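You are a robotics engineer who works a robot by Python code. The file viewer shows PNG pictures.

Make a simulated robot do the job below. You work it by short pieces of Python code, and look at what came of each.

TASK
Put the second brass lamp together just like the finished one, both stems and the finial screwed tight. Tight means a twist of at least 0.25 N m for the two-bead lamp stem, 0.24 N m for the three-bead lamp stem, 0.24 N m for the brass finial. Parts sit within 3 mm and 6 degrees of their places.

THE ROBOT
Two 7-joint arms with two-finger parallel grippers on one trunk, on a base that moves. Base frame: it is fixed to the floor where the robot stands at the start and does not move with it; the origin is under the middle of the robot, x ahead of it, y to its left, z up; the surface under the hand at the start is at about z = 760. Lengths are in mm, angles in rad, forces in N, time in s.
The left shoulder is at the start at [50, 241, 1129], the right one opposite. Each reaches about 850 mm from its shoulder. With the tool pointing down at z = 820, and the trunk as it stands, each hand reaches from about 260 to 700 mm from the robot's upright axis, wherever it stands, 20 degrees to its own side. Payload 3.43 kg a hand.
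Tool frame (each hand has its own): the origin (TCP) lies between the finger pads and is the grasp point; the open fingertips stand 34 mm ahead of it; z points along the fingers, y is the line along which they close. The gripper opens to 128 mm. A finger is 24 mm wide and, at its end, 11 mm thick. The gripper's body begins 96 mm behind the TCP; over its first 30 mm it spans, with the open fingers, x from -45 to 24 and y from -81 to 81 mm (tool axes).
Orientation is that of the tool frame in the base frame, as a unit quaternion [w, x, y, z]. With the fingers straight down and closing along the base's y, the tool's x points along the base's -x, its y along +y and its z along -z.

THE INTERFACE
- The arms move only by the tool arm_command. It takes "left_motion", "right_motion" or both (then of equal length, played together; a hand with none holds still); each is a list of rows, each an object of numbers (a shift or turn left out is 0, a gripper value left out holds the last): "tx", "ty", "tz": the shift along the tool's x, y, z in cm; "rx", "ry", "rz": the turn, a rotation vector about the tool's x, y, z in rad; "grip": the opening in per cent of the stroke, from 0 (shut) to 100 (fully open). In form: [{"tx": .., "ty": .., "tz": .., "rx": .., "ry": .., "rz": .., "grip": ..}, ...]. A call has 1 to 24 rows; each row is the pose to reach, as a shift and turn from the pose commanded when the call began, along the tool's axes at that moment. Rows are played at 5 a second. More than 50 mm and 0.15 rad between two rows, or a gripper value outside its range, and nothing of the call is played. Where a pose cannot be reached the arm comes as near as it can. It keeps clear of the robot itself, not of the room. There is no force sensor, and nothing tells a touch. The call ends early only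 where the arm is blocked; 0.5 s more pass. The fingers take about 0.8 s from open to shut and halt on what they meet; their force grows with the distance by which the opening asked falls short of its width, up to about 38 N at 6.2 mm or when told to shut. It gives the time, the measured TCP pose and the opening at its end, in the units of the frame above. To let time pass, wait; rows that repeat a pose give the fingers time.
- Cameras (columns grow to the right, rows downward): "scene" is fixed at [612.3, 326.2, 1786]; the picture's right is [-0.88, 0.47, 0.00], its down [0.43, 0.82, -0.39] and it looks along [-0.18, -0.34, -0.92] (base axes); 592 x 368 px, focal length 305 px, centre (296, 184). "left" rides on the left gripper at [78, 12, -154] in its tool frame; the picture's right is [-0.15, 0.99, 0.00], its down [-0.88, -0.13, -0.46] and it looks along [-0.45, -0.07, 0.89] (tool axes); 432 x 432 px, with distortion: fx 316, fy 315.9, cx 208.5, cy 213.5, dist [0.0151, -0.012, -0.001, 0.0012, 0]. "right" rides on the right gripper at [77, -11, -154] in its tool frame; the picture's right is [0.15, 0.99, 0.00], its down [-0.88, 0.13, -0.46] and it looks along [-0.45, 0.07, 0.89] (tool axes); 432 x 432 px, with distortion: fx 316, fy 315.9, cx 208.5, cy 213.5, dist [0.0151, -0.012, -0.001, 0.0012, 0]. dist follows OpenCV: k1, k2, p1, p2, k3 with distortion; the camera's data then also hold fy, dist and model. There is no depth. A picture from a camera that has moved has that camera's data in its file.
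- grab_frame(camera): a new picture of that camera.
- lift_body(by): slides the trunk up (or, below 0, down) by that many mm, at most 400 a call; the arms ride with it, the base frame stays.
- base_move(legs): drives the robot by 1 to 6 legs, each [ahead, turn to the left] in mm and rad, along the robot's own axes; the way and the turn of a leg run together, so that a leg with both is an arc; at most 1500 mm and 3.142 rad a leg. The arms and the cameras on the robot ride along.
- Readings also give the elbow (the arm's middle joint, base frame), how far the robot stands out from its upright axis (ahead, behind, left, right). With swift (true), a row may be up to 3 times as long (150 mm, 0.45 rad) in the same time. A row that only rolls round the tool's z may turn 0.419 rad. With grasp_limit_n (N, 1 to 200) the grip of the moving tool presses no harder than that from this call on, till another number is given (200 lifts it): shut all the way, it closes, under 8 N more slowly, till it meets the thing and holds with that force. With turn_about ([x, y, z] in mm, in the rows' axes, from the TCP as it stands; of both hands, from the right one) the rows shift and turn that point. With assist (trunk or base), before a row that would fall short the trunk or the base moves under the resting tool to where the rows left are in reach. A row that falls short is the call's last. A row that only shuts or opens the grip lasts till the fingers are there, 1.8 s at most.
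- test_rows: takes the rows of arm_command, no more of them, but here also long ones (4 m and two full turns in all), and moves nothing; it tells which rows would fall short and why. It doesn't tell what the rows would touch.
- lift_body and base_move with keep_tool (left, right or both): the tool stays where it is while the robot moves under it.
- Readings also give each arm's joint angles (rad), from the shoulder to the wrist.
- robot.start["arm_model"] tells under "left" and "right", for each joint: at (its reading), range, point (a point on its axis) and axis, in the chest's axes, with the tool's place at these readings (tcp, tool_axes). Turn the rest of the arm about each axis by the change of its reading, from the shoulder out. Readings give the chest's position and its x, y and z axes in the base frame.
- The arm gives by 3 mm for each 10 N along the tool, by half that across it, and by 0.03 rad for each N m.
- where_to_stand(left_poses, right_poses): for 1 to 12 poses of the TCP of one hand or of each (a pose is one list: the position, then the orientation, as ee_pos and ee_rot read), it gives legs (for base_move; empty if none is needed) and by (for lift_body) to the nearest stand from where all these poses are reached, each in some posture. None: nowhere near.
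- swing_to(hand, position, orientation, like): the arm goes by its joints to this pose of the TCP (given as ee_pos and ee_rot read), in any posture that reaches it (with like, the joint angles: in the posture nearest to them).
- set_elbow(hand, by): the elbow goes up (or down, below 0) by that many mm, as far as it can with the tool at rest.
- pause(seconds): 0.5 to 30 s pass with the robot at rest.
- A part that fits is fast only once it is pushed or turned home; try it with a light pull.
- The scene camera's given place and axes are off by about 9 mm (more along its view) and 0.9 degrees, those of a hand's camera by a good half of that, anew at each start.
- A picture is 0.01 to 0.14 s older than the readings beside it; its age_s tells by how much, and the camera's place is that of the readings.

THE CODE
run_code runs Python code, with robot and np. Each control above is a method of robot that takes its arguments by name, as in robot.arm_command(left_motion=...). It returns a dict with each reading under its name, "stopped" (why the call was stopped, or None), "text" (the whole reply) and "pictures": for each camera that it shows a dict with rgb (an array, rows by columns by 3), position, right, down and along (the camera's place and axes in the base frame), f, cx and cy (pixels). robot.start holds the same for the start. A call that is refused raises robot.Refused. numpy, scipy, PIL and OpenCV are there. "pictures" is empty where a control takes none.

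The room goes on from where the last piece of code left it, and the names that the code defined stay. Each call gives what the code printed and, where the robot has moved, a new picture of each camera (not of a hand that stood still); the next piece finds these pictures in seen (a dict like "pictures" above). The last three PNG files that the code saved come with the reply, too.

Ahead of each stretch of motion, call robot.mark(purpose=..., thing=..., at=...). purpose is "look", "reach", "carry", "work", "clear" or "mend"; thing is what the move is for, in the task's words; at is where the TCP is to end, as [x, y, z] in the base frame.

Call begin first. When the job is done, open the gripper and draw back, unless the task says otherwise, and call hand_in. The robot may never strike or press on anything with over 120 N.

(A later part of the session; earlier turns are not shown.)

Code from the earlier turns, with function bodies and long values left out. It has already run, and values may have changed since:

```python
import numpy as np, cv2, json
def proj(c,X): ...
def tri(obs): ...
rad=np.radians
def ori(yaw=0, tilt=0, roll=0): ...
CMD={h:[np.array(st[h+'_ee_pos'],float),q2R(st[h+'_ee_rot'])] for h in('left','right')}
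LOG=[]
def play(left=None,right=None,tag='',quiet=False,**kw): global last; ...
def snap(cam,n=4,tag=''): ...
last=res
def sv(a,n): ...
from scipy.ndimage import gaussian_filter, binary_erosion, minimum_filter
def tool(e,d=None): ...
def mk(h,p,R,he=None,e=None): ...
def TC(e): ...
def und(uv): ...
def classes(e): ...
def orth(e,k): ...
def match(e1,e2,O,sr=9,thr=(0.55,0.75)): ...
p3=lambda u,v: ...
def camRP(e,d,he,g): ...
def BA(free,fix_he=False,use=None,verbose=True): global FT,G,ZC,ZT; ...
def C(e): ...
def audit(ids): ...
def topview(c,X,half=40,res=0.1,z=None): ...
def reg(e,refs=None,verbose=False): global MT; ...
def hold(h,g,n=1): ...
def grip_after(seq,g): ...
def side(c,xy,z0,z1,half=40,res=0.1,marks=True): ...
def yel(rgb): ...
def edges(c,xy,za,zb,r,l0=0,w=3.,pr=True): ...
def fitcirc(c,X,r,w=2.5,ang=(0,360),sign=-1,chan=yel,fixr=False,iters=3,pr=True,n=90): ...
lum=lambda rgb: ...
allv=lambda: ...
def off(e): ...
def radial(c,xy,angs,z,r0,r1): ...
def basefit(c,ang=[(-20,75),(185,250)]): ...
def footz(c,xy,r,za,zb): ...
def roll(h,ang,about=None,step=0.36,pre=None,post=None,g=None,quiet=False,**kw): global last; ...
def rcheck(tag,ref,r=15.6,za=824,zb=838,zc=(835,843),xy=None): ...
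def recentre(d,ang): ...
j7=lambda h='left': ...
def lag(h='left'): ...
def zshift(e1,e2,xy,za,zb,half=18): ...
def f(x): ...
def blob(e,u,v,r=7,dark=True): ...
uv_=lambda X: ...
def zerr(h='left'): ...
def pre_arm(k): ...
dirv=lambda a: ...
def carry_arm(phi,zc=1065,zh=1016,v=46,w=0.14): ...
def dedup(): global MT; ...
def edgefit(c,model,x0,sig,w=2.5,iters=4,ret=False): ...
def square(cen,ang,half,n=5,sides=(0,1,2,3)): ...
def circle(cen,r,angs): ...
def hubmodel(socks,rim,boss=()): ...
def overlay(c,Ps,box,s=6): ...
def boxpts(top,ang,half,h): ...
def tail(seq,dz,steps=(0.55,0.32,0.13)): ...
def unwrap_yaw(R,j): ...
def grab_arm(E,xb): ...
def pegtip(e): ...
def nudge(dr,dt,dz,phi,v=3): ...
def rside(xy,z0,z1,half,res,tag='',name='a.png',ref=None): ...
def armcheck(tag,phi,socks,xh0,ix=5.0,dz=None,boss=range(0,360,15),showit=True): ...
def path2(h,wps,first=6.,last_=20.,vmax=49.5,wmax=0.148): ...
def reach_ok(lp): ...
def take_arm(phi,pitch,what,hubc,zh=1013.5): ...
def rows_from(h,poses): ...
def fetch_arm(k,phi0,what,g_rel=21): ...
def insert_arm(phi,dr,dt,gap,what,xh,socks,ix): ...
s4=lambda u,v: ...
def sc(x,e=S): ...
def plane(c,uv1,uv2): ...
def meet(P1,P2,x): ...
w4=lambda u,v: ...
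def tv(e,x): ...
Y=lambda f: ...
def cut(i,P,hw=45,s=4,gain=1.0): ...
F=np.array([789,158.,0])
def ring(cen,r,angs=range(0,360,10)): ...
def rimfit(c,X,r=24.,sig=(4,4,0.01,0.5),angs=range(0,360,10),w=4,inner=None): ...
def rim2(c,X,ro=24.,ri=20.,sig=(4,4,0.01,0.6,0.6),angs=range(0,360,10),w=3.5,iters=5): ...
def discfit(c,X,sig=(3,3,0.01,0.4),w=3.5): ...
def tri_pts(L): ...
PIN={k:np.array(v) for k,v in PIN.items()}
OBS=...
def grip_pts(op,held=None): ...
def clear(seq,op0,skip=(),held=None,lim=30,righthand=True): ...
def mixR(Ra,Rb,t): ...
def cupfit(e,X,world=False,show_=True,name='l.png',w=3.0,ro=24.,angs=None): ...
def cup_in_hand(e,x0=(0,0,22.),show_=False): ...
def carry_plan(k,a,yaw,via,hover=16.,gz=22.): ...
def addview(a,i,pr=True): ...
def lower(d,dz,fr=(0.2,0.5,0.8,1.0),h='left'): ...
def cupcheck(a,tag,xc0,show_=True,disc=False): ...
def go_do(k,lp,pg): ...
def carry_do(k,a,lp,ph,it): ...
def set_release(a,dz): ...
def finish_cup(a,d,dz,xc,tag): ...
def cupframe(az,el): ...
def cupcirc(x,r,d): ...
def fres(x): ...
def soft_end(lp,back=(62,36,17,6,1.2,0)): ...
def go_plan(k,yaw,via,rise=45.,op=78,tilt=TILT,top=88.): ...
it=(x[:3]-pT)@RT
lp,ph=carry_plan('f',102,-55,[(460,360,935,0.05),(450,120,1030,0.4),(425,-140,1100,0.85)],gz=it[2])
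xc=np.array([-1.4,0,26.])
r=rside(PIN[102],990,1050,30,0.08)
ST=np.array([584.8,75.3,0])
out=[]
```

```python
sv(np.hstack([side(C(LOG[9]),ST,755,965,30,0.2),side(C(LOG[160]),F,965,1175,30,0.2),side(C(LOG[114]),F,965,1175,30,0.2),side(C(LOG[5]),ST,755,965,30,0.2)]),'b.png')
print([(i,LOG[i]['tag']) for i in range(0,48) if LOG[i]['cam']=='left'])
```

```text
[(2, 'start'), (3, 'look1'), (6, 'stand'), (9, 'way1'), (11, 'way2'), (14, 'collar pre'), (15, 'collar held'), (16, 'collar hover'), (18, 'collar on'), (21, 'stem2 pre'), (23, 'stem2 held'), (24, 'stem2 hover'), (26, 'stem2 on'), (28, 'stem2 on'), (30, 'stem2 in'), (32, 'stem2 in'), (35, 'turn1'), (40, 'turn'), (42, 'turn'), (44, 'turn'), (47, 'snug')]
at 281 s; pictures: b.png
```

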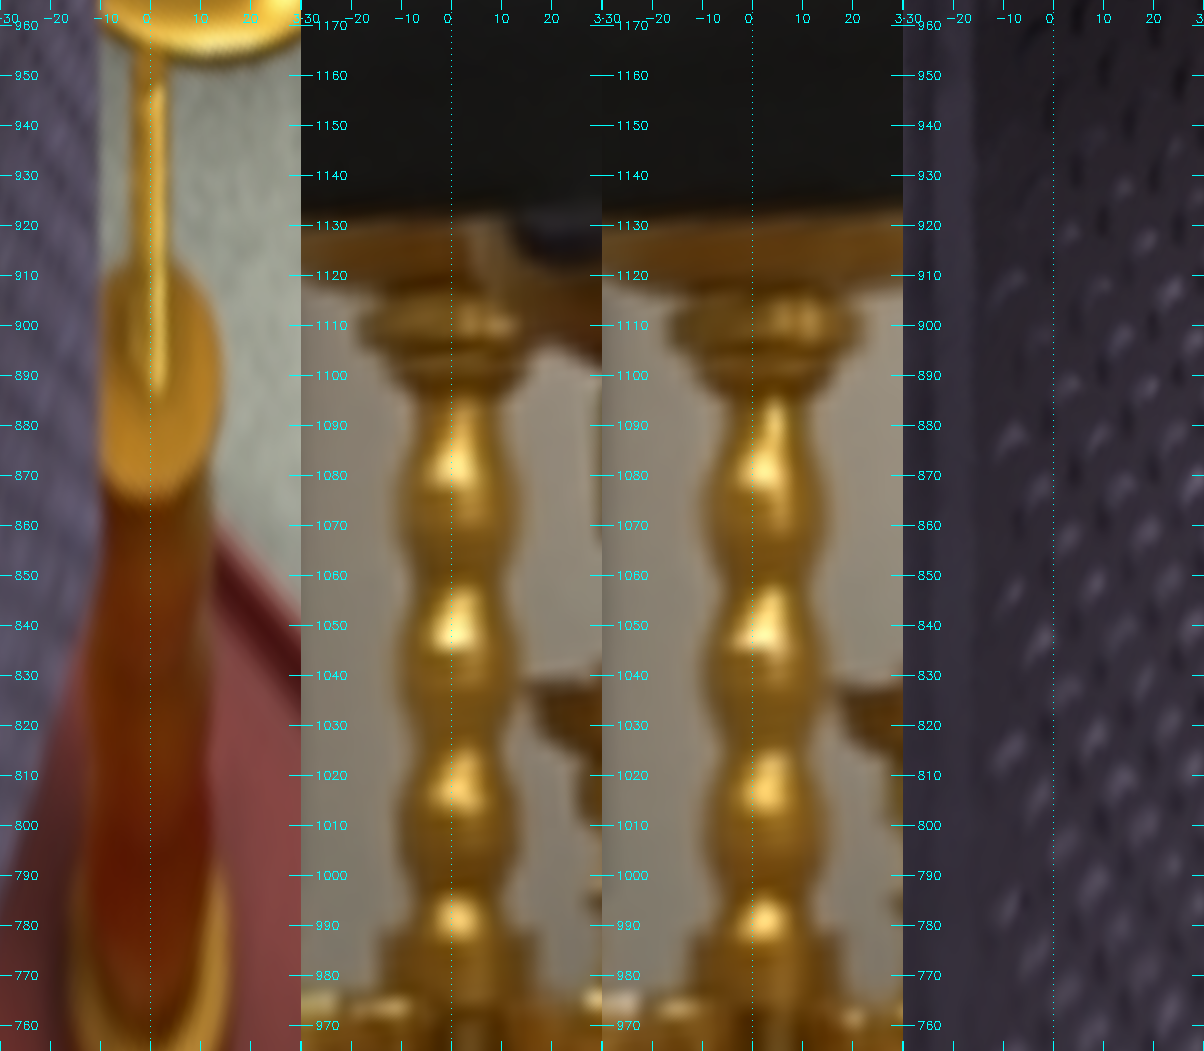

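```python
p0,R0_=CMD['left']; Rg=ori(21); pg=ST+[0,0,887.]; phv=ST+[0,0,1008.]
wps=[(p0+[0,0,32],R0_,63),(np.array([450,-180,1095.]),mixR(R0_,Rg,0.35),58),(np.array([555,35,1050.]),mixR(R0_,Rg,0.95),56),(phv+[0,0,14],Rg,56),(phv,Rg,56)]
lp=path2('left',wps); clear(lp[2:],63,skip=('pin102',),lim=45); print(reach_ok(lp),len(lp))
clear([(phv,Rg,56),(ST+[0,0,950],Rg,56),(ST+[0,0,915],Rg,56),(pg,Rg,56)],56,skip=(),lim=60)
for x in lp: print(np.round(x[0]),end='')
```

```text
rows 13 gaps {'stud3': (32, 12), 'cabinet': (2, 10)}
True 15
  rows 4 gaps {'stem3': (12, 2), 'stud3': (23, 3), 'Flong203': (31, 3), 'cupd': (46, 3), 'cabinet': (10, 0)}
[ 403. -285. 1070.][ 403. -285. 1089.][ 408. -274. 1096.][ 423. -240. 1096.][ 442. -198. 1095.][ 458. -162. 1094.][ 475. -125. 1091.][ 492.  -87. 1084.][ 510.  -48. 1076.][ 530.   -9. 1065.][ 550.   27. 1053.][ 575.   63. 1038.][ 585.   75. 1021.][ 585.   75. 1012.][ 585.   75. 1008.]
at 281 s; pictures: scene
```

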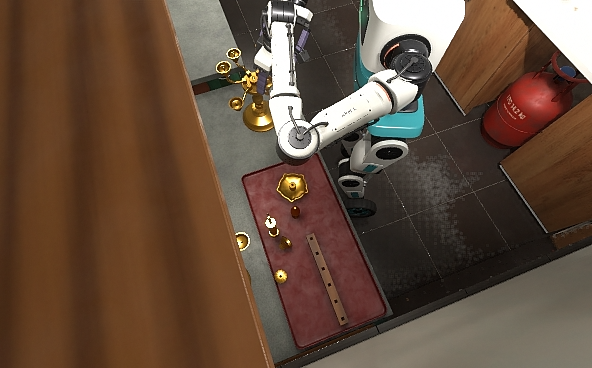

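```python
robot.mark(purpose='reach',thing='three-bead lamp stem',at=pg.tolist())
play(left=lp)
e=snap('left',5,'stem3 hover'); c=reg(e); pT,RT=tool(e)
def stemmodel(x,parts):
    P=[];T=[]
    for z,r_,angs in parts:
        a,b=ring([x[0],x[1],z],r_,angs); P+=list(a);T+=list(b)
    return np.array(P),np.array(T)
xx,mad,n1,n2=edgefit(c,lambda x:ring(x[:3],x[3]),[584.8,75.3,891,14.3],[2,2,2,1],w=4); print('flange',xx,mad,n1,n2)
sv(overlay(c,[(ring(xx[:3],xx[3])[0],(0,255,255)),(ring([584.8,75.3,952],3.5)[0],(255,0,255)),(ring([584.8,75.3,780],15.5)[0],(0,255,0)),(ring([584.8,75.3,764],15.5)[0],(0,255,0))],(150,70,280,220),6),'l.png')
```

```text
left [ 585.8   74.5 1005.9] err [ 1.  -0.8 -2.1] rot(mrad) [ 2.3 -1.6 -2.3] open 56.9 q [1.31, 1.55, -1.23, 1.71, 1.57, -1.65, 1.08]
reg 165 [(9, 0, 30), (21, 0, 16), (21, 1, 7), (5, 0, 19), (2, 1, 5)]
165 left vs ee [0.1 0.1 0.5] [-0.7 -1.7  2.9] vs cam [ 1.5 -0.7  1.9] [-0.5 -1.7  0.7] vs cmd [ 1.1 -0.7 -1.6] [ 1.6 -3.3  0.6]
flange [585.2  76.  891.3  15.2] 0.1285722608964177 34 36
at 284 s; pictures: scene, left, l.png
```

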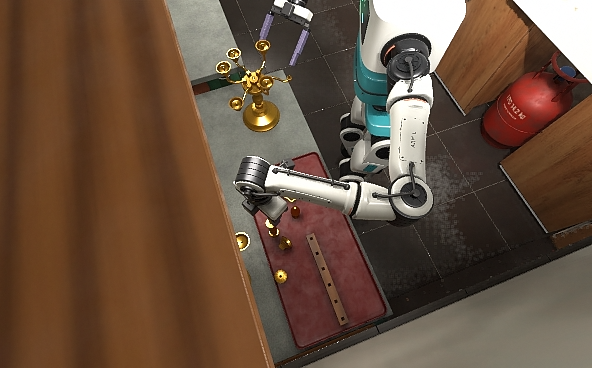

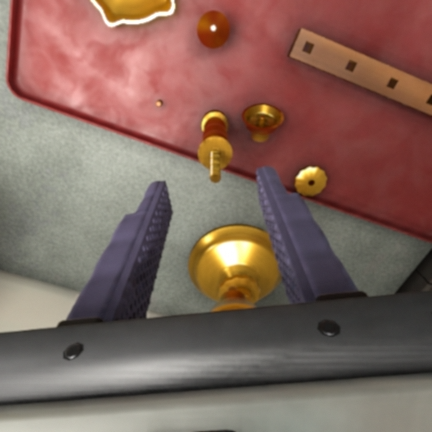

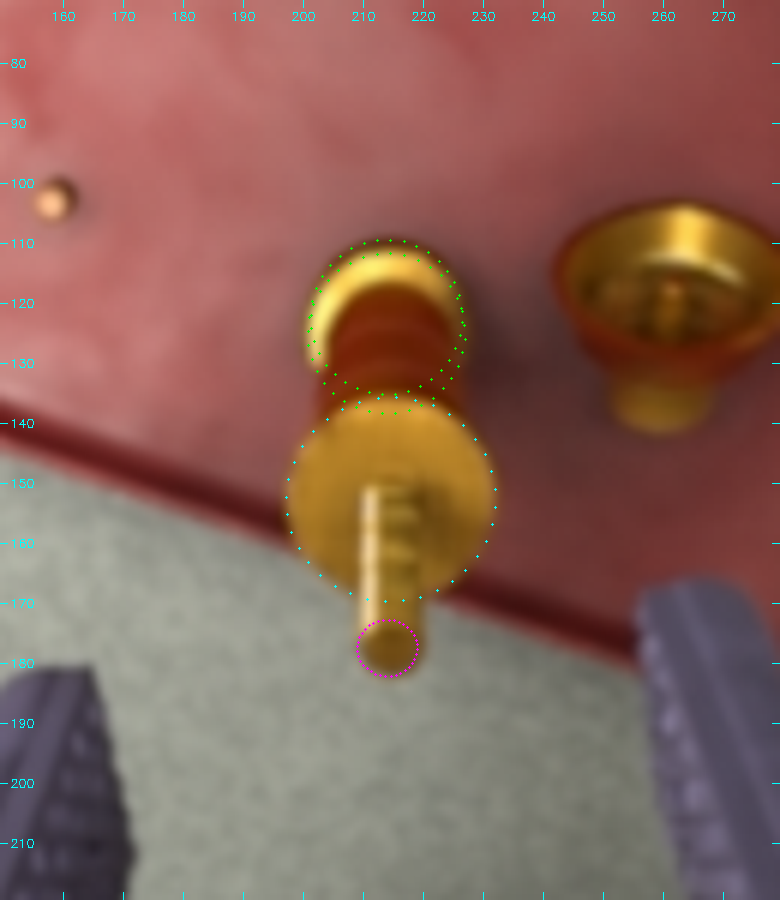

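```python
ST=np.array([585.1,75.8,0])
lower((-0.7,1.1),120.5,fr=(0.08,0.3,0.58,0.8,0.93,0.985,1.0))
e=snap('left',5,'stem3 pre'); ct=TC(e); pT,RT=tool(e); c=C(e)
def stem_in_hand(e,x0=(0,0,-4.3),show_=True,name='l.png'):
    ct=TC(e)
    fl=[a for a in range(0,360,10) if not(55<a<125 or 235<a<305 or 150<a<210)] if e['open']<40 else [a for a in range(0,360,10) if not 150<a<210]
    xf,mad,n1,n2=edgefit(ct,lambda x:ring(x[:3],15.2,fl),x0,[2,1,1],w=4,iters=5); print(' flange',np.round(xf,2),round(mad,2),n1,n2)
    ft=range(-80,81,8)
    xo,mad,n1,n2=edgefit(ct,lambda x:ring(x[:3],15.5,ft),[xf[0],xf[1],xf[2]+127.3],[3,3,0.01],w=3,iters=5); print(' foot',np.round(xo,2),round(mad,2),n1,n2)
    if show_: sv(overlay(ct,[(ring(xf,15.2,fl)[0],(0,255,255)),(ring(xo,15.5,ft)[0],(0,255,0))],(160,110,270,280),6),name)
    return xf,xo
xf,xo=stem_in_hand(e,((ST+[0,0,891.3])-pT)@RT); print(pT)
```

```text
left [584.2  75.1 886.5] err [ 0.1 -1.3 -1. ] rot(mrad) [ 2.3 -1.6 -2.3] open 56.9 q [1.09, 1.52, -1.37, 1.67, 1.51, -1.29, 1.08]
 flange [-2.9  0.  -4.6] 0.1 31 31
 foot [ -4.   -0.6 122.7] 0.35 20 21
[583.7  76.1 885.8]
at 286 s; pictures: scene, left, l.png
```

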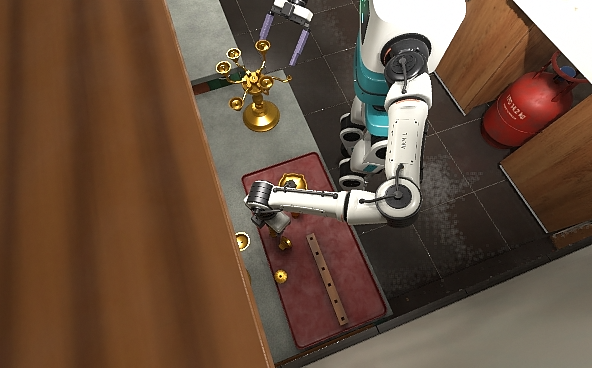

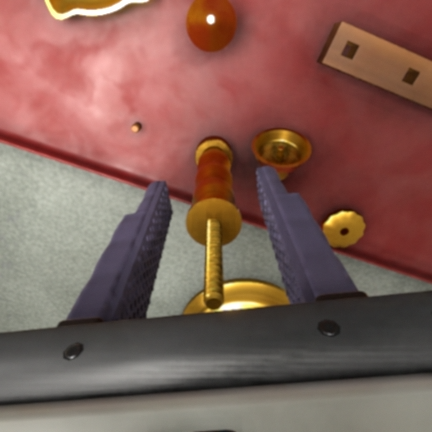

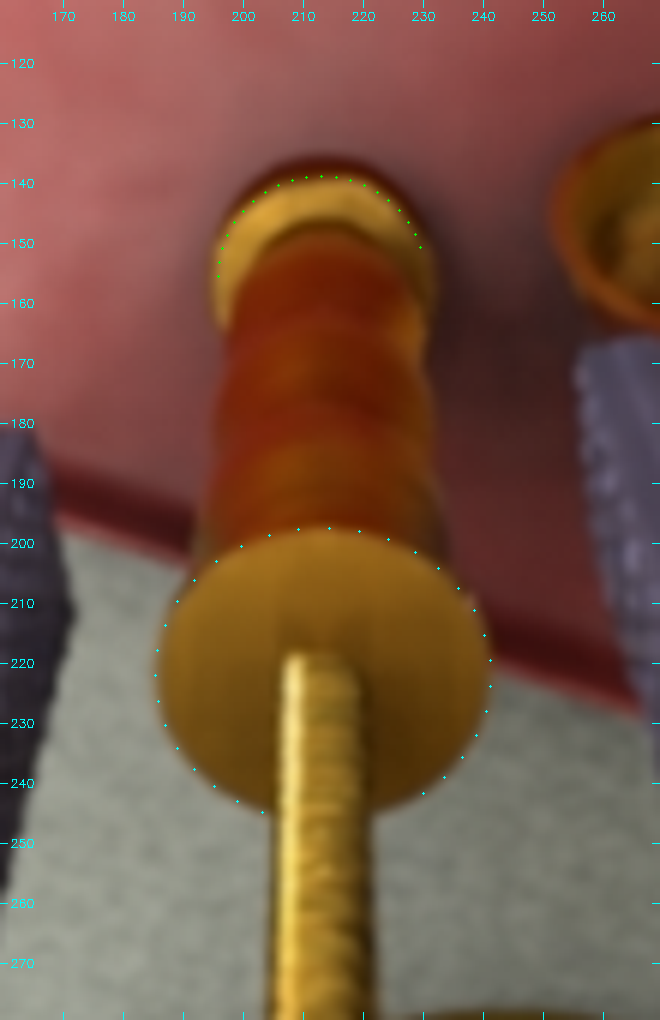

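```python
def stem_fit(e,x0=(-2,0,-5.,0,0),sig=(2,1,1.5,0.3,0.3),show_=True,name='l.png',tip=True):
    ct=TC(e)
    fl=[a for a in range(0,360,10) if not(55<a<125 or 235<a<305 or 150<a<210)] if e['open']<40 else [a for a in range(0,360,10) if not 150<a<210]
    def cen(x,d): return np.array([x[0]+d*rad(x[3]),x[1]+d*rad(x[4]),x[2]+d])
    def m(x):
        parts=[ring(cen(x,0),15.2,fl),ring(cen(x,111.3),15.4,range(-90,91,8))]
        if tip: parts.append(ring(cen(x,-60.7),3.9,range(100,261,16)))
        return np.concatenate([p[0] for p in parts]),np.concatenate([p[1] for p in parts])
    x,mad,n1,n2=edgefit(ct,m,x0,sig,w=2.2,iters=6); foot=cen(x,127.3); print(' stem in hand',np.round(x,2).tolist(),round(mad,2),n1,n2,'foot',np.round(foot,2).tolist())
    if show_: sv(overlay(ct,[(m(x)[0],(0,255,255)),(ring(foot,15.4,range(-90,91,8))[0],(0,255,0))],(165,120,265,320),5),name)
    return x,foot
xs3,foot=stem_fit(e)
```

```text
stem in hand [-4.13, -0.2, -1.31, 1.52, 0.08] 0.39 63 65 foot [-0.74, -0.02, 125.99]
at 286 s; pictures: l.png
```

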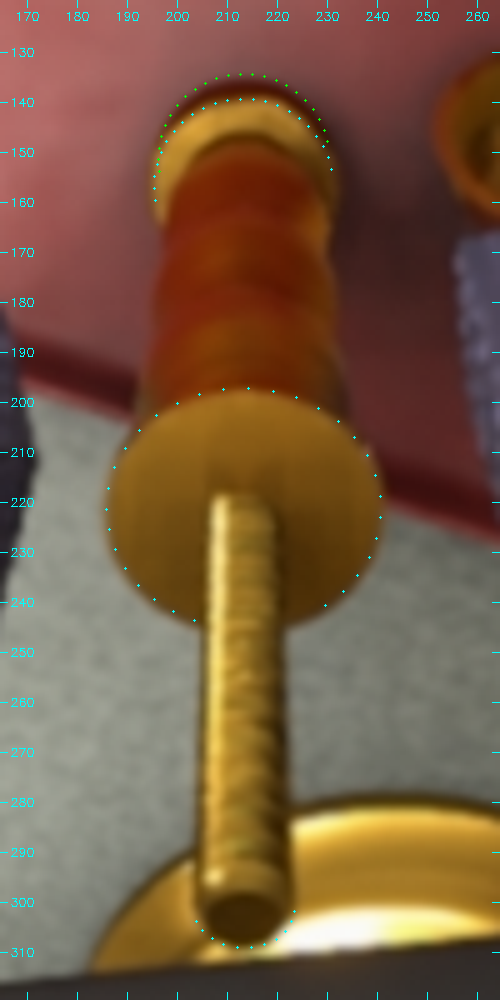

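```python
c2=reg(e); c1=C(LOG[165]); pT,RT=tool(e)
xa=edgefit(c1,lambda x:ring(x[:3],x[3],[a for a in range(0,360,10) if abs((a-21+180)%360-180)>25]),[585.2,76,891.3,15.2],[2,2,.01,1],w=2)[0]
xb=edgefit(c2,lambda x:ring(x[:3],x[3],[a for a in range(0,360,10) if abs((a-21+180)%360-180)>35]),[586.3,77,891.3,15.2],[2,2,.01,1],w=3)[0]
print(xa,xb,tri_pts([(c1,xa),(c2,xb)]))
Xt,rs=tri([(c1,214.6,177.8),(c2,213.3,303.3)]); print(Xt,rs,(Xt-pT)@RT)
Xf=tri_pts([(c1,xa),(c2,xb)])[0]; print((Xf-pT)@RT)
for cc in (c1,c2):
    xo=edgefit(cc,lambda x:ring(x[:3],15.5,range(201-90,201+91,8)),[585,76,780],[2,2,.01],w=1.5); print(xo)
```

```text
reg 166 [(165, 0, 22), (165, 1, 30), (9, 0, 19), (21, 0, 5), (21, 1, 6)]
166 left vs ee [-1.5  0.5 -0.6] [-0.6  0.1  1.9] vs cam [-0.5 -1.5  0.8] [-1.3 -0.5  0.3] vs cmd [-1.4 -0.8 -1.6] [ 1.7 -1.5 -0.5]
[585.1  76.  891.3  15.2] [584.9  76.5 891.3  15.1] (array([585.2,  76.3, 890.9]), array([0.3, 0.3]))
[584.4  76.  953. ] [[0.6, 0.0], [-1.1, -0.0]] [ -1.9  -0.1 -67.1]
[-2.6 -0.2 -5.1]
(array([584.2,  75.6, 780. ]), 0.08541735271070566, 23, 23)
(array([582.9,  76. , 780. ]), 0.2251584829979205, 23, 23)
at 286 s; pictures: none, as the robot has not moved
```

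```python
p0,R0_=CMD['left']; p1=p0+1.4*dirv(21)
play(left=[(p1,R0_,50),(p1,R0_,22)])
e=snap('left',5,'stem3 held')
def stem_fit(e,x0=(-0.5,0,-5.1,0,0),sig=(2,1,0.3,1.5,1.),show_=True,name='l.png'):
    ct=TC(e)
    fl=[a for a in range(0,360,8) if not(50<a<130 or 230<a<310 or 150<a<210)]
    def cen(x,d): return np.array([x[0]+d*rad(x[3]),x[1]+d*rad(x[4]),x[2]+d])
    def m(x):
        parts=[ring(cen(x,0),15.15,fl),ring(cen(x,111.0),15.5,range(-88,89,8))]
        return np.concatenate([p[0] for p in parts]),np.concatenate([p[1] for p in parts])
    x,mad,n1,n2=edgefit(ct,m,x0,sig,w=2.0,iters=6); foot=cen(x,127.0); print(' stem in hand',np.round(x,2).tolist(),round(mad,2),n1,n2,'foot',np.round(foot,2).tolist())
    if show_: sv(overlay(ct,[(m(x)[0],(0,255,255)),(ring(foot,15.5,range(-90,91,8))[0],(0,255,0)),(ring(cen(x,-62),3.5,range(0,360,30))[0],(255,0,255))],(165,120,265,320),5),name)
    return x,foot
xs3,foot=stem_fit(e,(-0.8,0,-5.1,0.5,0))
H=np.array([419.6,-377.3,0]); Rl=ori(50); p0,R0_=CMD['left']; ph=H+[0,0,1000+122.]
wps=[(p0+[0,0,40],R0_,None),(np.array([555,30,1010.]),mixR(R0_,Rl,0.2),None),(np.array([505,-130,1125.]),mixR(R0_,Rl,0.6),None),(np.array([465,-300,1166.]),Rl,None),(ph+[0,0,24],Rl,None),(ph,Rl,None)]
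lp=path2('left',wps); STH=(np.zeros(3),[(15.5,-122),(15.5,-106),(13,-85),(13,-55)])
clear(lp[2:],28,skip=('stem3','stud3'),held=STH,lim=40); print(reach_ok(lp),len(lp))
for x in lp: print(np.round(x[0]),end='')
```

```text
left [584.4  76.1 886.2] err [-1.  -0.8 -1.3] rot(mrad) [ 2.3 -1.6 -2.3] open 29.6 q [1.09, 1.51, -1.37, 1.67, 1.51, -1.29, 1.08]
 stem in hand [-0.64, -0.41, -5.04, 1.16, 0.22] 0.2 39 40 foot [1.92, 0.07, 121.96]
  rows 15 gaps {'hub': (25, 14), 'stud': (16, 14), 'cupd': (33, 0), 'pin102': (14, 10), 'cabinet': (11, 3)}
True 17
[585.  77. 894.][585.  77. 913.][579.  68. 959.][562.  42. 996.][ 547.   11. 1031.][ 535.  -24. 1062.][ 523.  -62. 1090.][ 512. -103. 1113.][ 501. -147. 1131.][ 491. -192. 1146.][ 482. -239. 1159.][ 470. -285. 1165.][ 450. -329. 1164.][ 425. -370. 1154.][ 420. -377. 1135.][ 420. -377. 1125.][ 420. -377. 1122.]
at 287 s; pictures: scene, left, l.png
```

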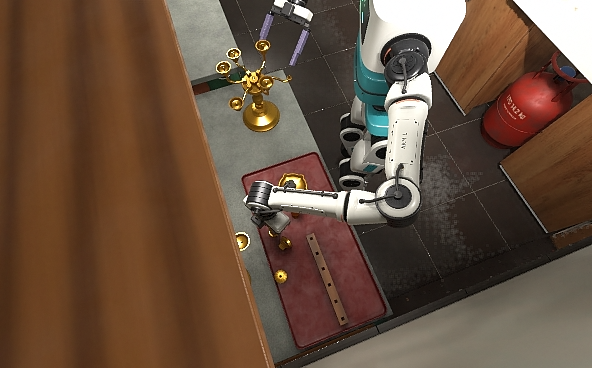

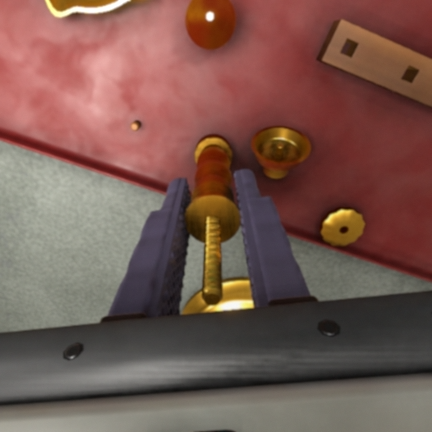

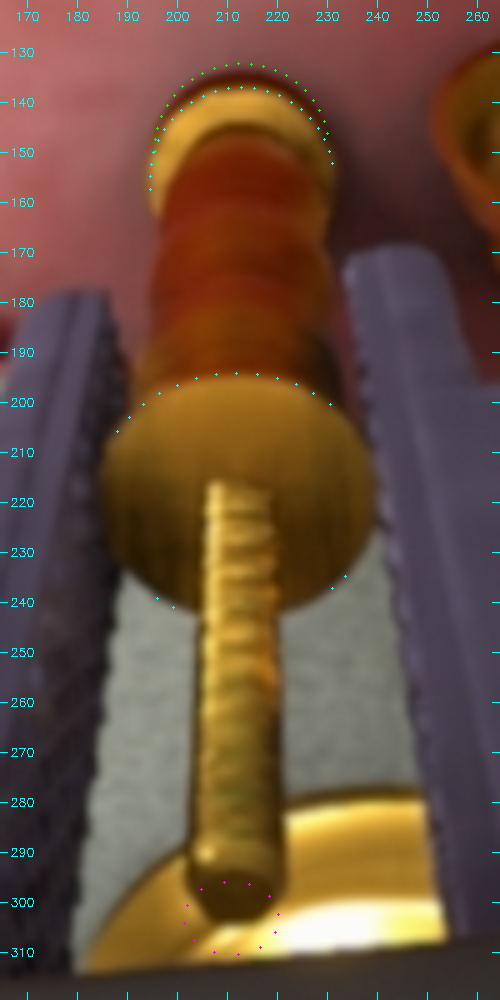

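```python
ct=TC(e); fl=[a for a in range(0,360,8) if not(50<a<130 or 230<a<310 or 150<a<210)]
xb=edgefit(ct,lambda x:ring([x[0],x[1],121.9],15.5,range(-50,51,8)),[0.6,0],[1,.3],w=1.0,iters=3); print('bottom',xb)
x1=edgefit(ct,lambda x:ring([0.6,x[0],x[1]],x[2],fl),[0,-7.4,15],[1,3,.5],w=2); print('flange',x1)
x2=edgefit(ct,lambda x:ring([0.6,x[0],x[1]],x[2],range(-88,89,8)),[0,110,15.5],[1,8,.5],w=1.5); print('foot top',x2)
wps=[(p0+[0,0,40],R0_,None),(np.array([550,30,1010.]),mixR(R0_,Rl,0.2),None),(np.array([500,-130,1130.]),mixR(R0_,Rl,0.6),None),(np.array([468,-305,1178.]),Rl,None),(H+[6,8,1160],Rl,None),(ph+[0,0,14],Rl,None),(ph,Rl,None)]
lp=path2('left',wps); clear(lp[2:],28,skip=('stem3','stud3'),held=STH,lim=40); print(reach_ok(lp),len(lp))
for x in lp: print(np.round(x[0]),end='')
```

```text
bottom (array([ 0.9, -0.2]), 0.08811102030945574, 12, 13)
flange (array([-0.2, -7.3, 14.9]), 0.2137034911731, 16, 17)
foot top (array([ -0.1, 109.2,  15.7]), 0.18128981358119947, 23, 23)
  rows 16 gaps {'hub': (25, 15), 'stud': (16, 15), 'cupd': (30, 0), 'pin102': (22, 11), 'cabinet': (17, 3)}
True 18
[585.  77. 894.][585.  77. 913.][579.  70. 956.][560.  46. 991.][ 544.   18. 1024.][ 532.  -13. 1055.][ 521.  -48. 1083.][ 511.  -85. 1107.][ 501. -125. 1128.][ 493. -167. 1145.][ 487. -210. 1160.][ 480. -253. 1172.][ 470. -298. 1178.][ 450. -338. 1174.][ 424. -371. 1157.][ 420. -377. 1135.][ 420. -377. 1126.][ 420. -377. 1122.]
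at 287 s; pictures: scene
```

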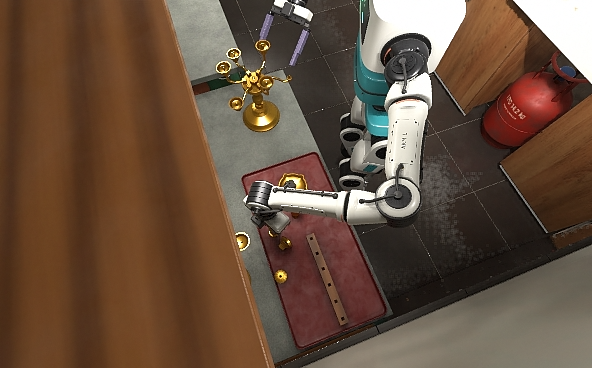

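```python
def stem_fit(e,x0=(0.6,-0.2,-7.3,0,0),sig=(2,1,0.3,1.5,1.),show_=False):
    ct=TC(e)
    def cen(x,d): return np.array([x[0]+d*rad(x[3]),x[1]+d*rad(x[4]),x[2]+d])
    def m(x):
        parts=[ring(cen(x,0),14.9,fl),ring(cen(x,116.5),15.7,range(-88,89,8))]
        return np.concatenate([p[0] for p in parts]),np.concatenate([p[1] for p in parts])
    x,mad,n1,n2=edgefit(ct,m,x0,sig,w=1.8,iters=6); foot=cen(x,129.2); print(' stem in hand',np.round(x,2).tolist(),round(mad,2),n1,n2,'foot',np.round(foot,2).tolist())
    return x,foot,np.r_[m(x)[0],ring(foot,15.5,range(-90,91,15))[0]]
robot.mark(purpose='carry',thing='three-bead lamp stem',at=ph.tolist())
play(left=lp); OBS.pop('stem3'); OBS.pop('stud3')
e=snap('left',6,'stem3 hover'); c=reg(e); pT,RT=tool(e); xs3,foot,P=stem_fit(e); print('foot world',pT+RT@foot)
rim=[a for a in range(0,360,4) if all(abs((a-o+4+180)%360-180)>17 for o in range(42,400,60)) and abs((a-50+180)%360-180)>50]
def hubm(x):
    a,b=ring([x[0],x[1],956.8],43.6,rim); a2,b2=ring([x[0],x[1],973.],14.9,range(230-60,230+61,10)); return np.r_[a,a2],np.r_[b,b2]
xh,mad,n1,n2=edgefit(c,hubm,H[:2],[3,3],w=3); print('hub',xh,mad,n1,n2)
sv(overlay(c,[(pT+P@RT.T,(0,255,255)),(hubm(xh)[0],(0,255,0))],(150,80,280,250),6),'l.png')
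r=rside(H,960,1040,35,0.08)
```

```text
left [ 420.9 -378.2 1119. ] err [ 1.3 -0.9 -3. ] rot(mrad) [ 0.8 -1.8 -1.7] open 29.6 q [1.89, 0.31, -1.58, 1.46, 1.87, -1.69, 2.59]
reg 168 [(60, 0, 30), (62, 0, 30), (63, 0, 30), (65, 0, 30)]
168 left vs ee [-0.5  0.9  0.2] [-1.5 -0.3 -0.1] vs cam [ 0.3 -1.  -0.6] [ 1.3 -0.2  0.5] vs cmd [ 0.8  0.  -2.8] [-0.7 -2.1 -1.8]
 stem in hand [0.93, -0.04, -8.2, -0.34, -0.16] 0.22 34 40 foot [0.16, -0.41, 121.0]
foot world [ 420.9 -377.7  998.2]
hub [ 421.4 -378. ] 0.28033966620399225 33 42
at 291 s; pictures: scene, left, l.png, a.png
```

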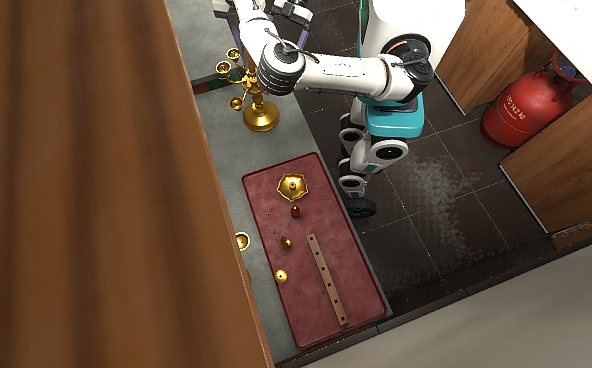

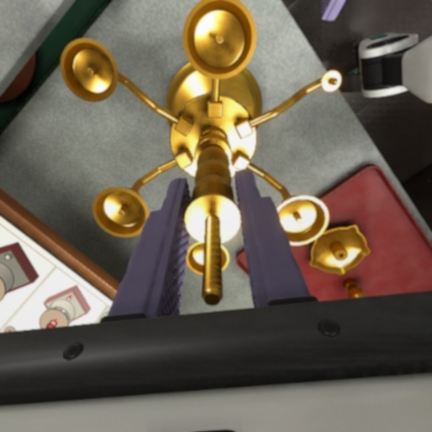

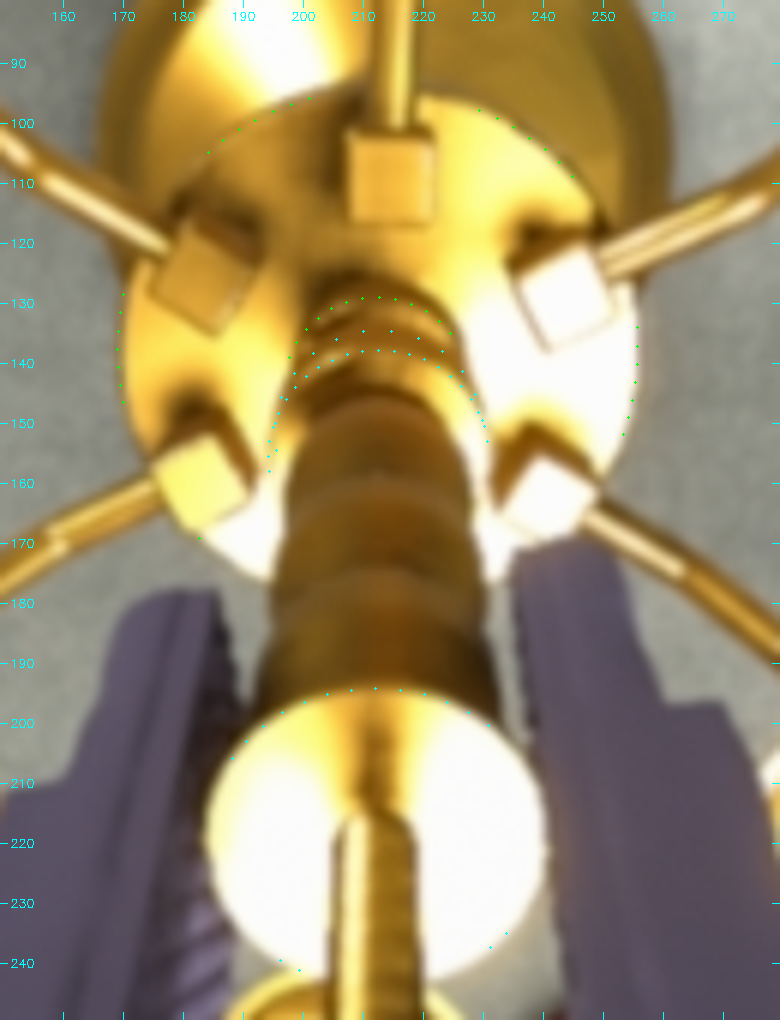

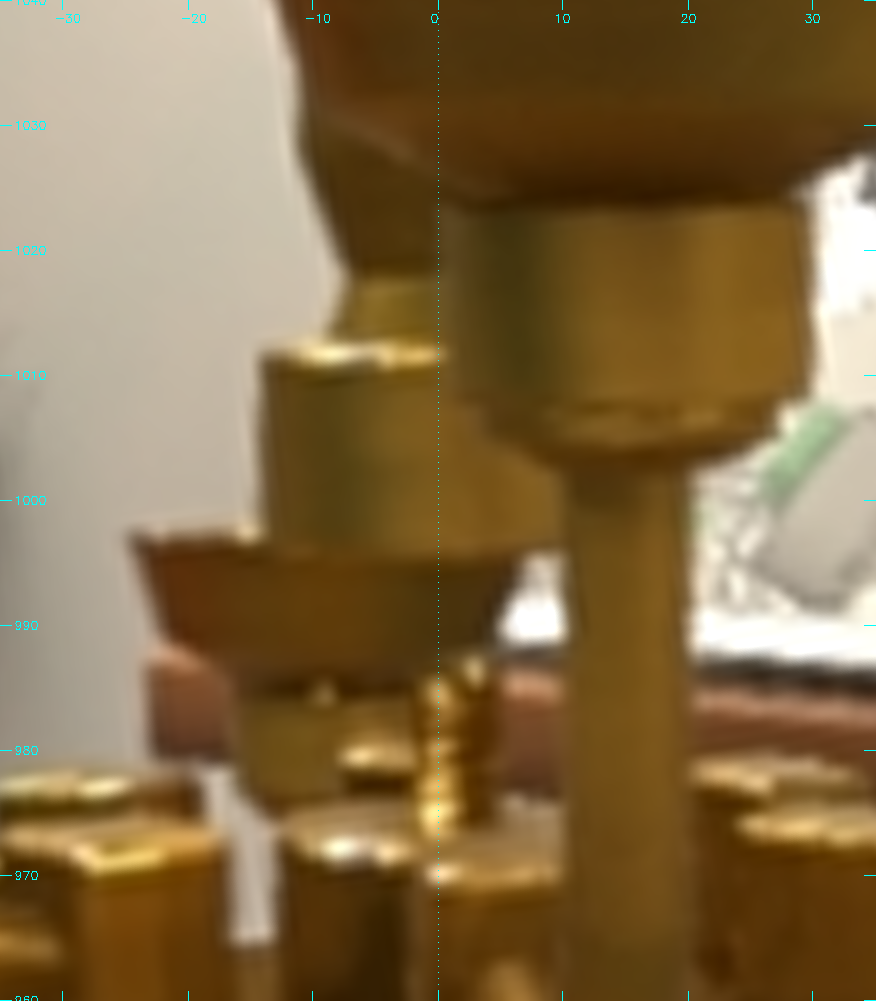

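```python
ims=[]
for i in (112,127,131,136,140,148):
    cc=C(LOG[i]); u,v=np.round(proj(cc,np.array([[420.5,-377.8,980.]]))[0]).astype(int); u=int(np.clip(u,32,400)); v=int(np.clip(v,32,400))
    xbs,mad,n1,n2=edgefit(cc,lambda x:ring([x[0],x[1],973.],14.9),[420.3,-377.6],[2,2],w=2.5)
    xst,mad2,n3,n4=edgefit(cc,lambda x:ring([x[0],x[1],986.5],3.3,range(0,360,20)),xbs,[1,1],w=1.5)
    print(i,'boss',np.round(xbs,1),round(mad,2),n1,'stud',np.round(xst,1),round(mad2,2),n3)
    ims.append(overlay(cc,[(ring([*xbs,973.],14.9)[0],(0,255,0)),(ring([*xst,986.5],3.3,range(0,360,30))[0],(255,0,255))],(u-32,v-32,u+32,v+32),5))
sv(np.vstack([np.hstack(ims[:3]),np.hstack(ims[3:])]),'a.png')
```

```text
112 boss [ 419.5 -377.2] 0.28 35 stud [ 419.4 -377.1] 0.3 17
127 boss [ 420.8 -378.1] 0.27 34 stud [ 421.  -377.5] 0.21 16
131 boss [ 420.2 -378.3] 0.41 35 stud [ 420.5 -377.7] 0.28 16
136 boss [ 420.3 -378.2] 0.15 36 stud [ 419.6 -377.9] 0.17 16
140 boss [ 420.7 -378.4] 0.21 36 stud [ 420. -378.] 0.2 16
148 boss [ 421.1 -379.3] 0.36 26 stud [ 421.4 -379.4] 0.18 15
at 291 s; pictures: a.png
```

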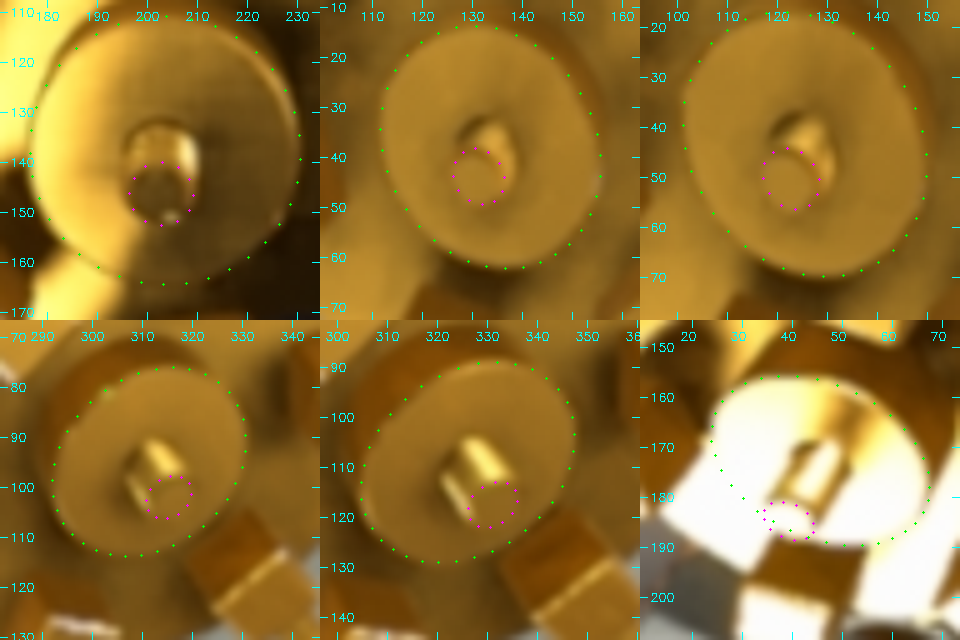

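```python
H=np.array([421.0,-378.0,0])
robot.mark(purpose='work',thing='three-bead lamp stem',at=[H[0],H[1],1099.])
lower((0.2,-0.2),14.5,fr=(0.25,0.55,0.8,0.94,1.0))
def stemcheck(tag,show_=True):
    e=snap('left',5,tag); c=reg(e); pT,RT=tool(e); xs3,foot,P=stem_fit(e); fw=pT+RT@foot
    xh,mad,n1,n2=edgefit(c,lambda x:ring([x[0],x[1],956.8],43.6,rimall),H[:2],[2,2],w=2.5); print(' foot world',np.round(fw,1),'hub',np.round(xh,1),round(mad,2),n1,'zerr %.1f'%zerr(),'TCP',np.round(pT,1))
    if show_: sv(overlay(c,[(pT+P@RT.T,(0,255,255)),(ring([*xh,956.8],43.6,rimall)[0],(0,255,0))],(150,80,280,250),5),'l.png')
    return e,xs3,fw,xh
rimall=rim
e,xs3,fw,xh=stemcheck('stem3 on')
r=rside(H,960,1020,30,0.07)
```

```text
left [ 420.6 -377.9 1106.5] err [ 0.8 -0.4 -1. ] rot(mrad) [ 1.7 -3.6 -3.5] open 29.6 q [1.87, 0.31, -1.59, 1.48, 1.85, -1.67, 2.6]
reg 170 [(168, 0, 30), (168, 1, 10), (60, 0, 30), (62, 0, 30), (63, 0, 30)]
170 left vs ee [-0.7 -0.3 -0.1] [-0.  -1.   1.1] vs cam [ 0.3 -0.5  1.1] [ 0.2 -0.9 -0.2] vs cmd [ 0.1 -0.7 -1.1] [ 1.7 -4.6 -2.4]
 stem in hand [0.77, -0.11, -7.76, -0.16, -0.38] 0.21 39 40 foot [0.4, -0.98, 121.44]
 foot world [ 421.  -378.9  985. ] hub [ 421.1 -377.4] 0.39 26 zerr -1.0 TCP [ 419.9 -378.2 1106.4]
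at 293 s; pictures: scene, left, l.png, a.png
```

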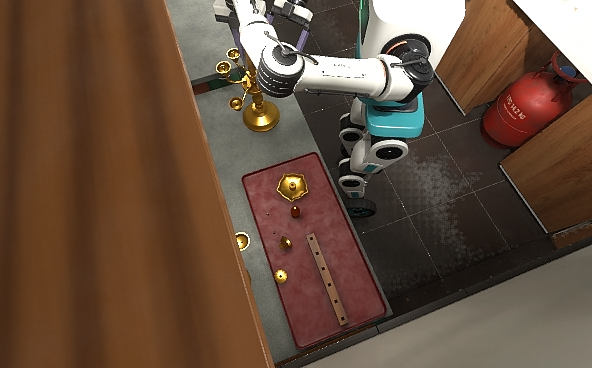

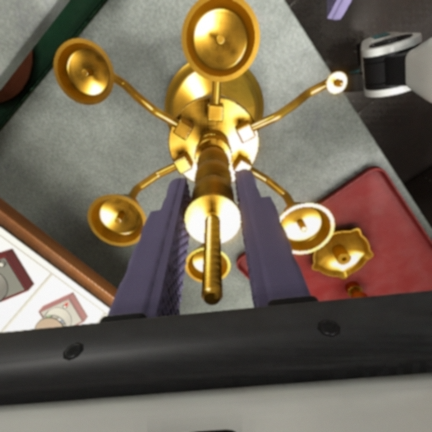

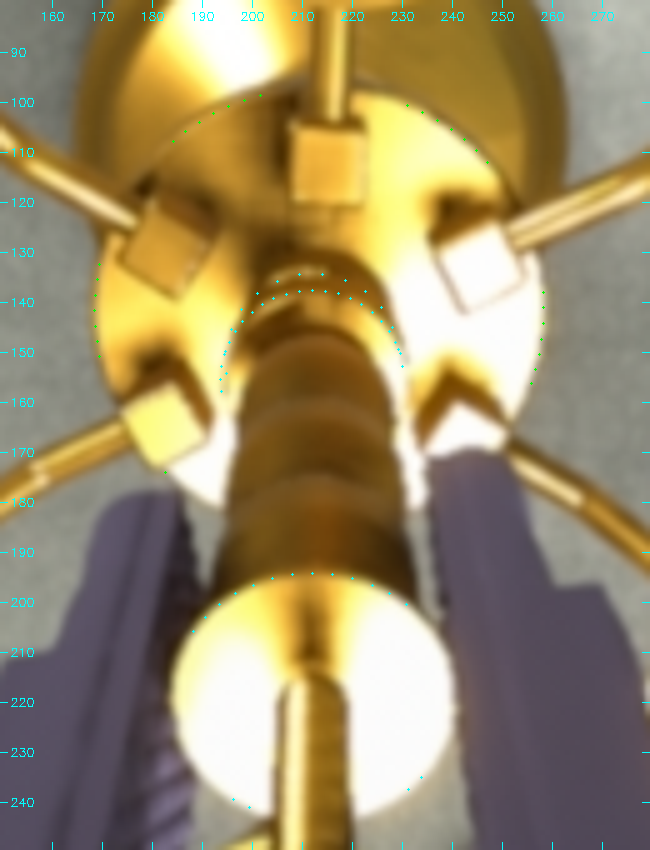

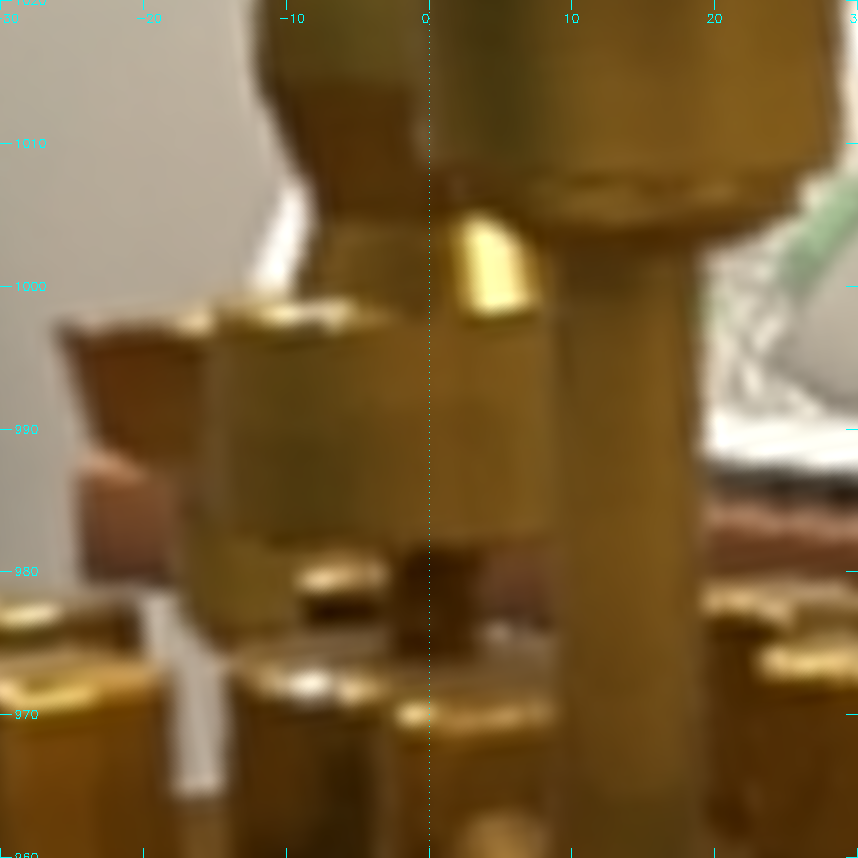

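```python
lower((0.2,0.4),7.6,fr=(0.35,0.7,0.92,1.0))
e,xs3,fw,xh=stemcheck('stem3 in',show_=False)
r=rside(H,960,1020,30,0.07); print(last["left joints allow a turn about the tool's z of"],lag())
```

```text
left [ 421.3 -378.1 1101.1] err [ 1.3 -1.   1.2] rot(mrad) [-1.8 -0.8  1. ] open 29.6 q [1.86, 0.32, -1.59, 1.48, 1.84, -1.66, 2.6]
reg 172 [(170, 0, 30), (170, 1, 12), (168, 0, 30), (168, 1, 9), (60, 0, 30), (62, 0, 30)]
172 left vs ee [-0.1  1.5  0.9] [-0.9 -0.9 -2.7] vs cam [ 0.4 -0.3  1.2] [-0.7 -2.2 -1. ] vs cmd [1.2 0.5 2.1] [-2.7 -1.8 -1.7]
 stem in hand [0.76, -0.1, -7.79, -0.1, -0.32] 0.19 40 40 foot [0.52, -0.83, 121.41]
 foot world [ 421.7 -377.8  980.6] hub [ 421.4 -377. ] 0.38 24 zerr 1.2 TCP [ 421.2 -376.6 1102. ]
[5.585, -0.349] 0.9522091685390387
at 294 s; pictures: scene, left, a.png
```

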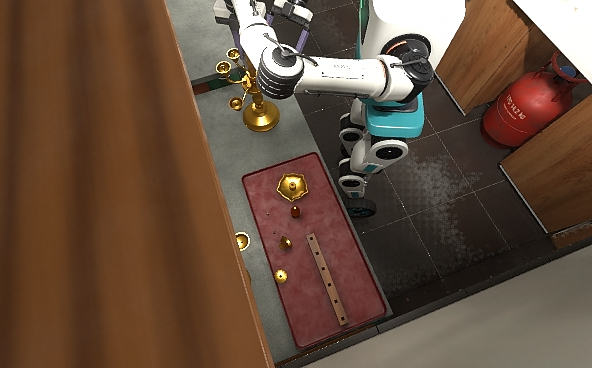

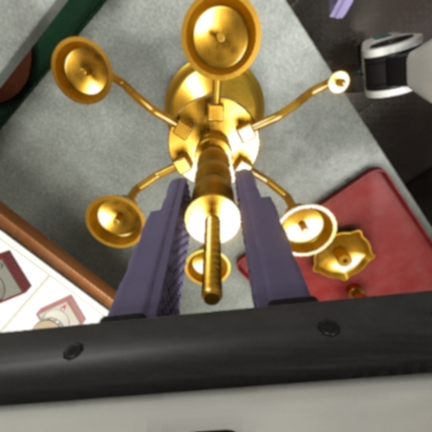

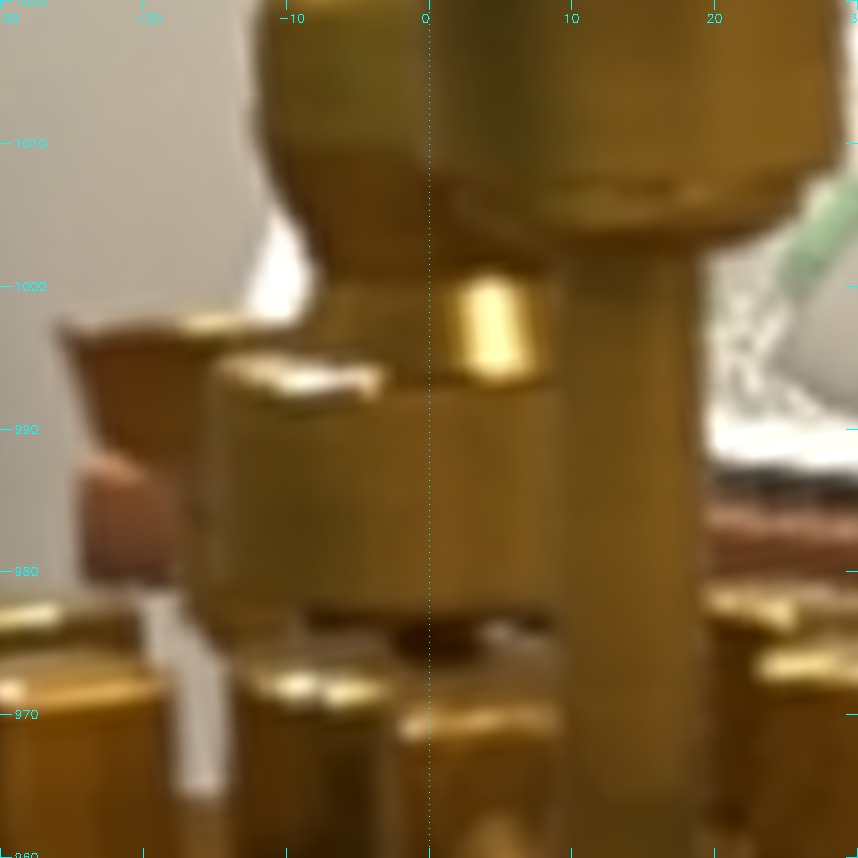

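```python
r0=r
roll('left',5.4,about=(0.6,-0.2,0),step=0.38)
print('lag',lag())
def footgap(r):
    im,ls,zs,rt=side(C(r),H,965,1012,20,0.1,False); g=lum(im)
    m=(ls>-12)&(ls<-6); pf=g[:,m].mean(1); k=(zs>982)&(zs<1000); w=np.clip(pf-np.percentile(pf[k],50),0,None)**2*k
    m2=(ls>-2)&(ls<3); p2=gaussian_filter(g[:,m2].mean(1),2); d=np.gradient(p2); k2=(zs>970.5)&(zs<984)
    return round(float((w*zs).sum()/w.sum()),2), round(float(zs[k2][np.argmin(d[k2])]),1)
r=rside(H,960,1020,30,0.07); print(footgap(r0),footgap(r))
```

```text
left [ 422.5 -376.  1100.3] err [3.  1.1 0.4] rot(mrad) [ 0.3 -2.8 -0.9] open 29.6 q [1.71, 0.31, -1.38, 1.48, 1.68, -1.82, -2.77]
lag -0.9165710990606913
(996.16, 977.2) (995.36, 976.3)
at 297 s; pictures: scene, left, a.png
```

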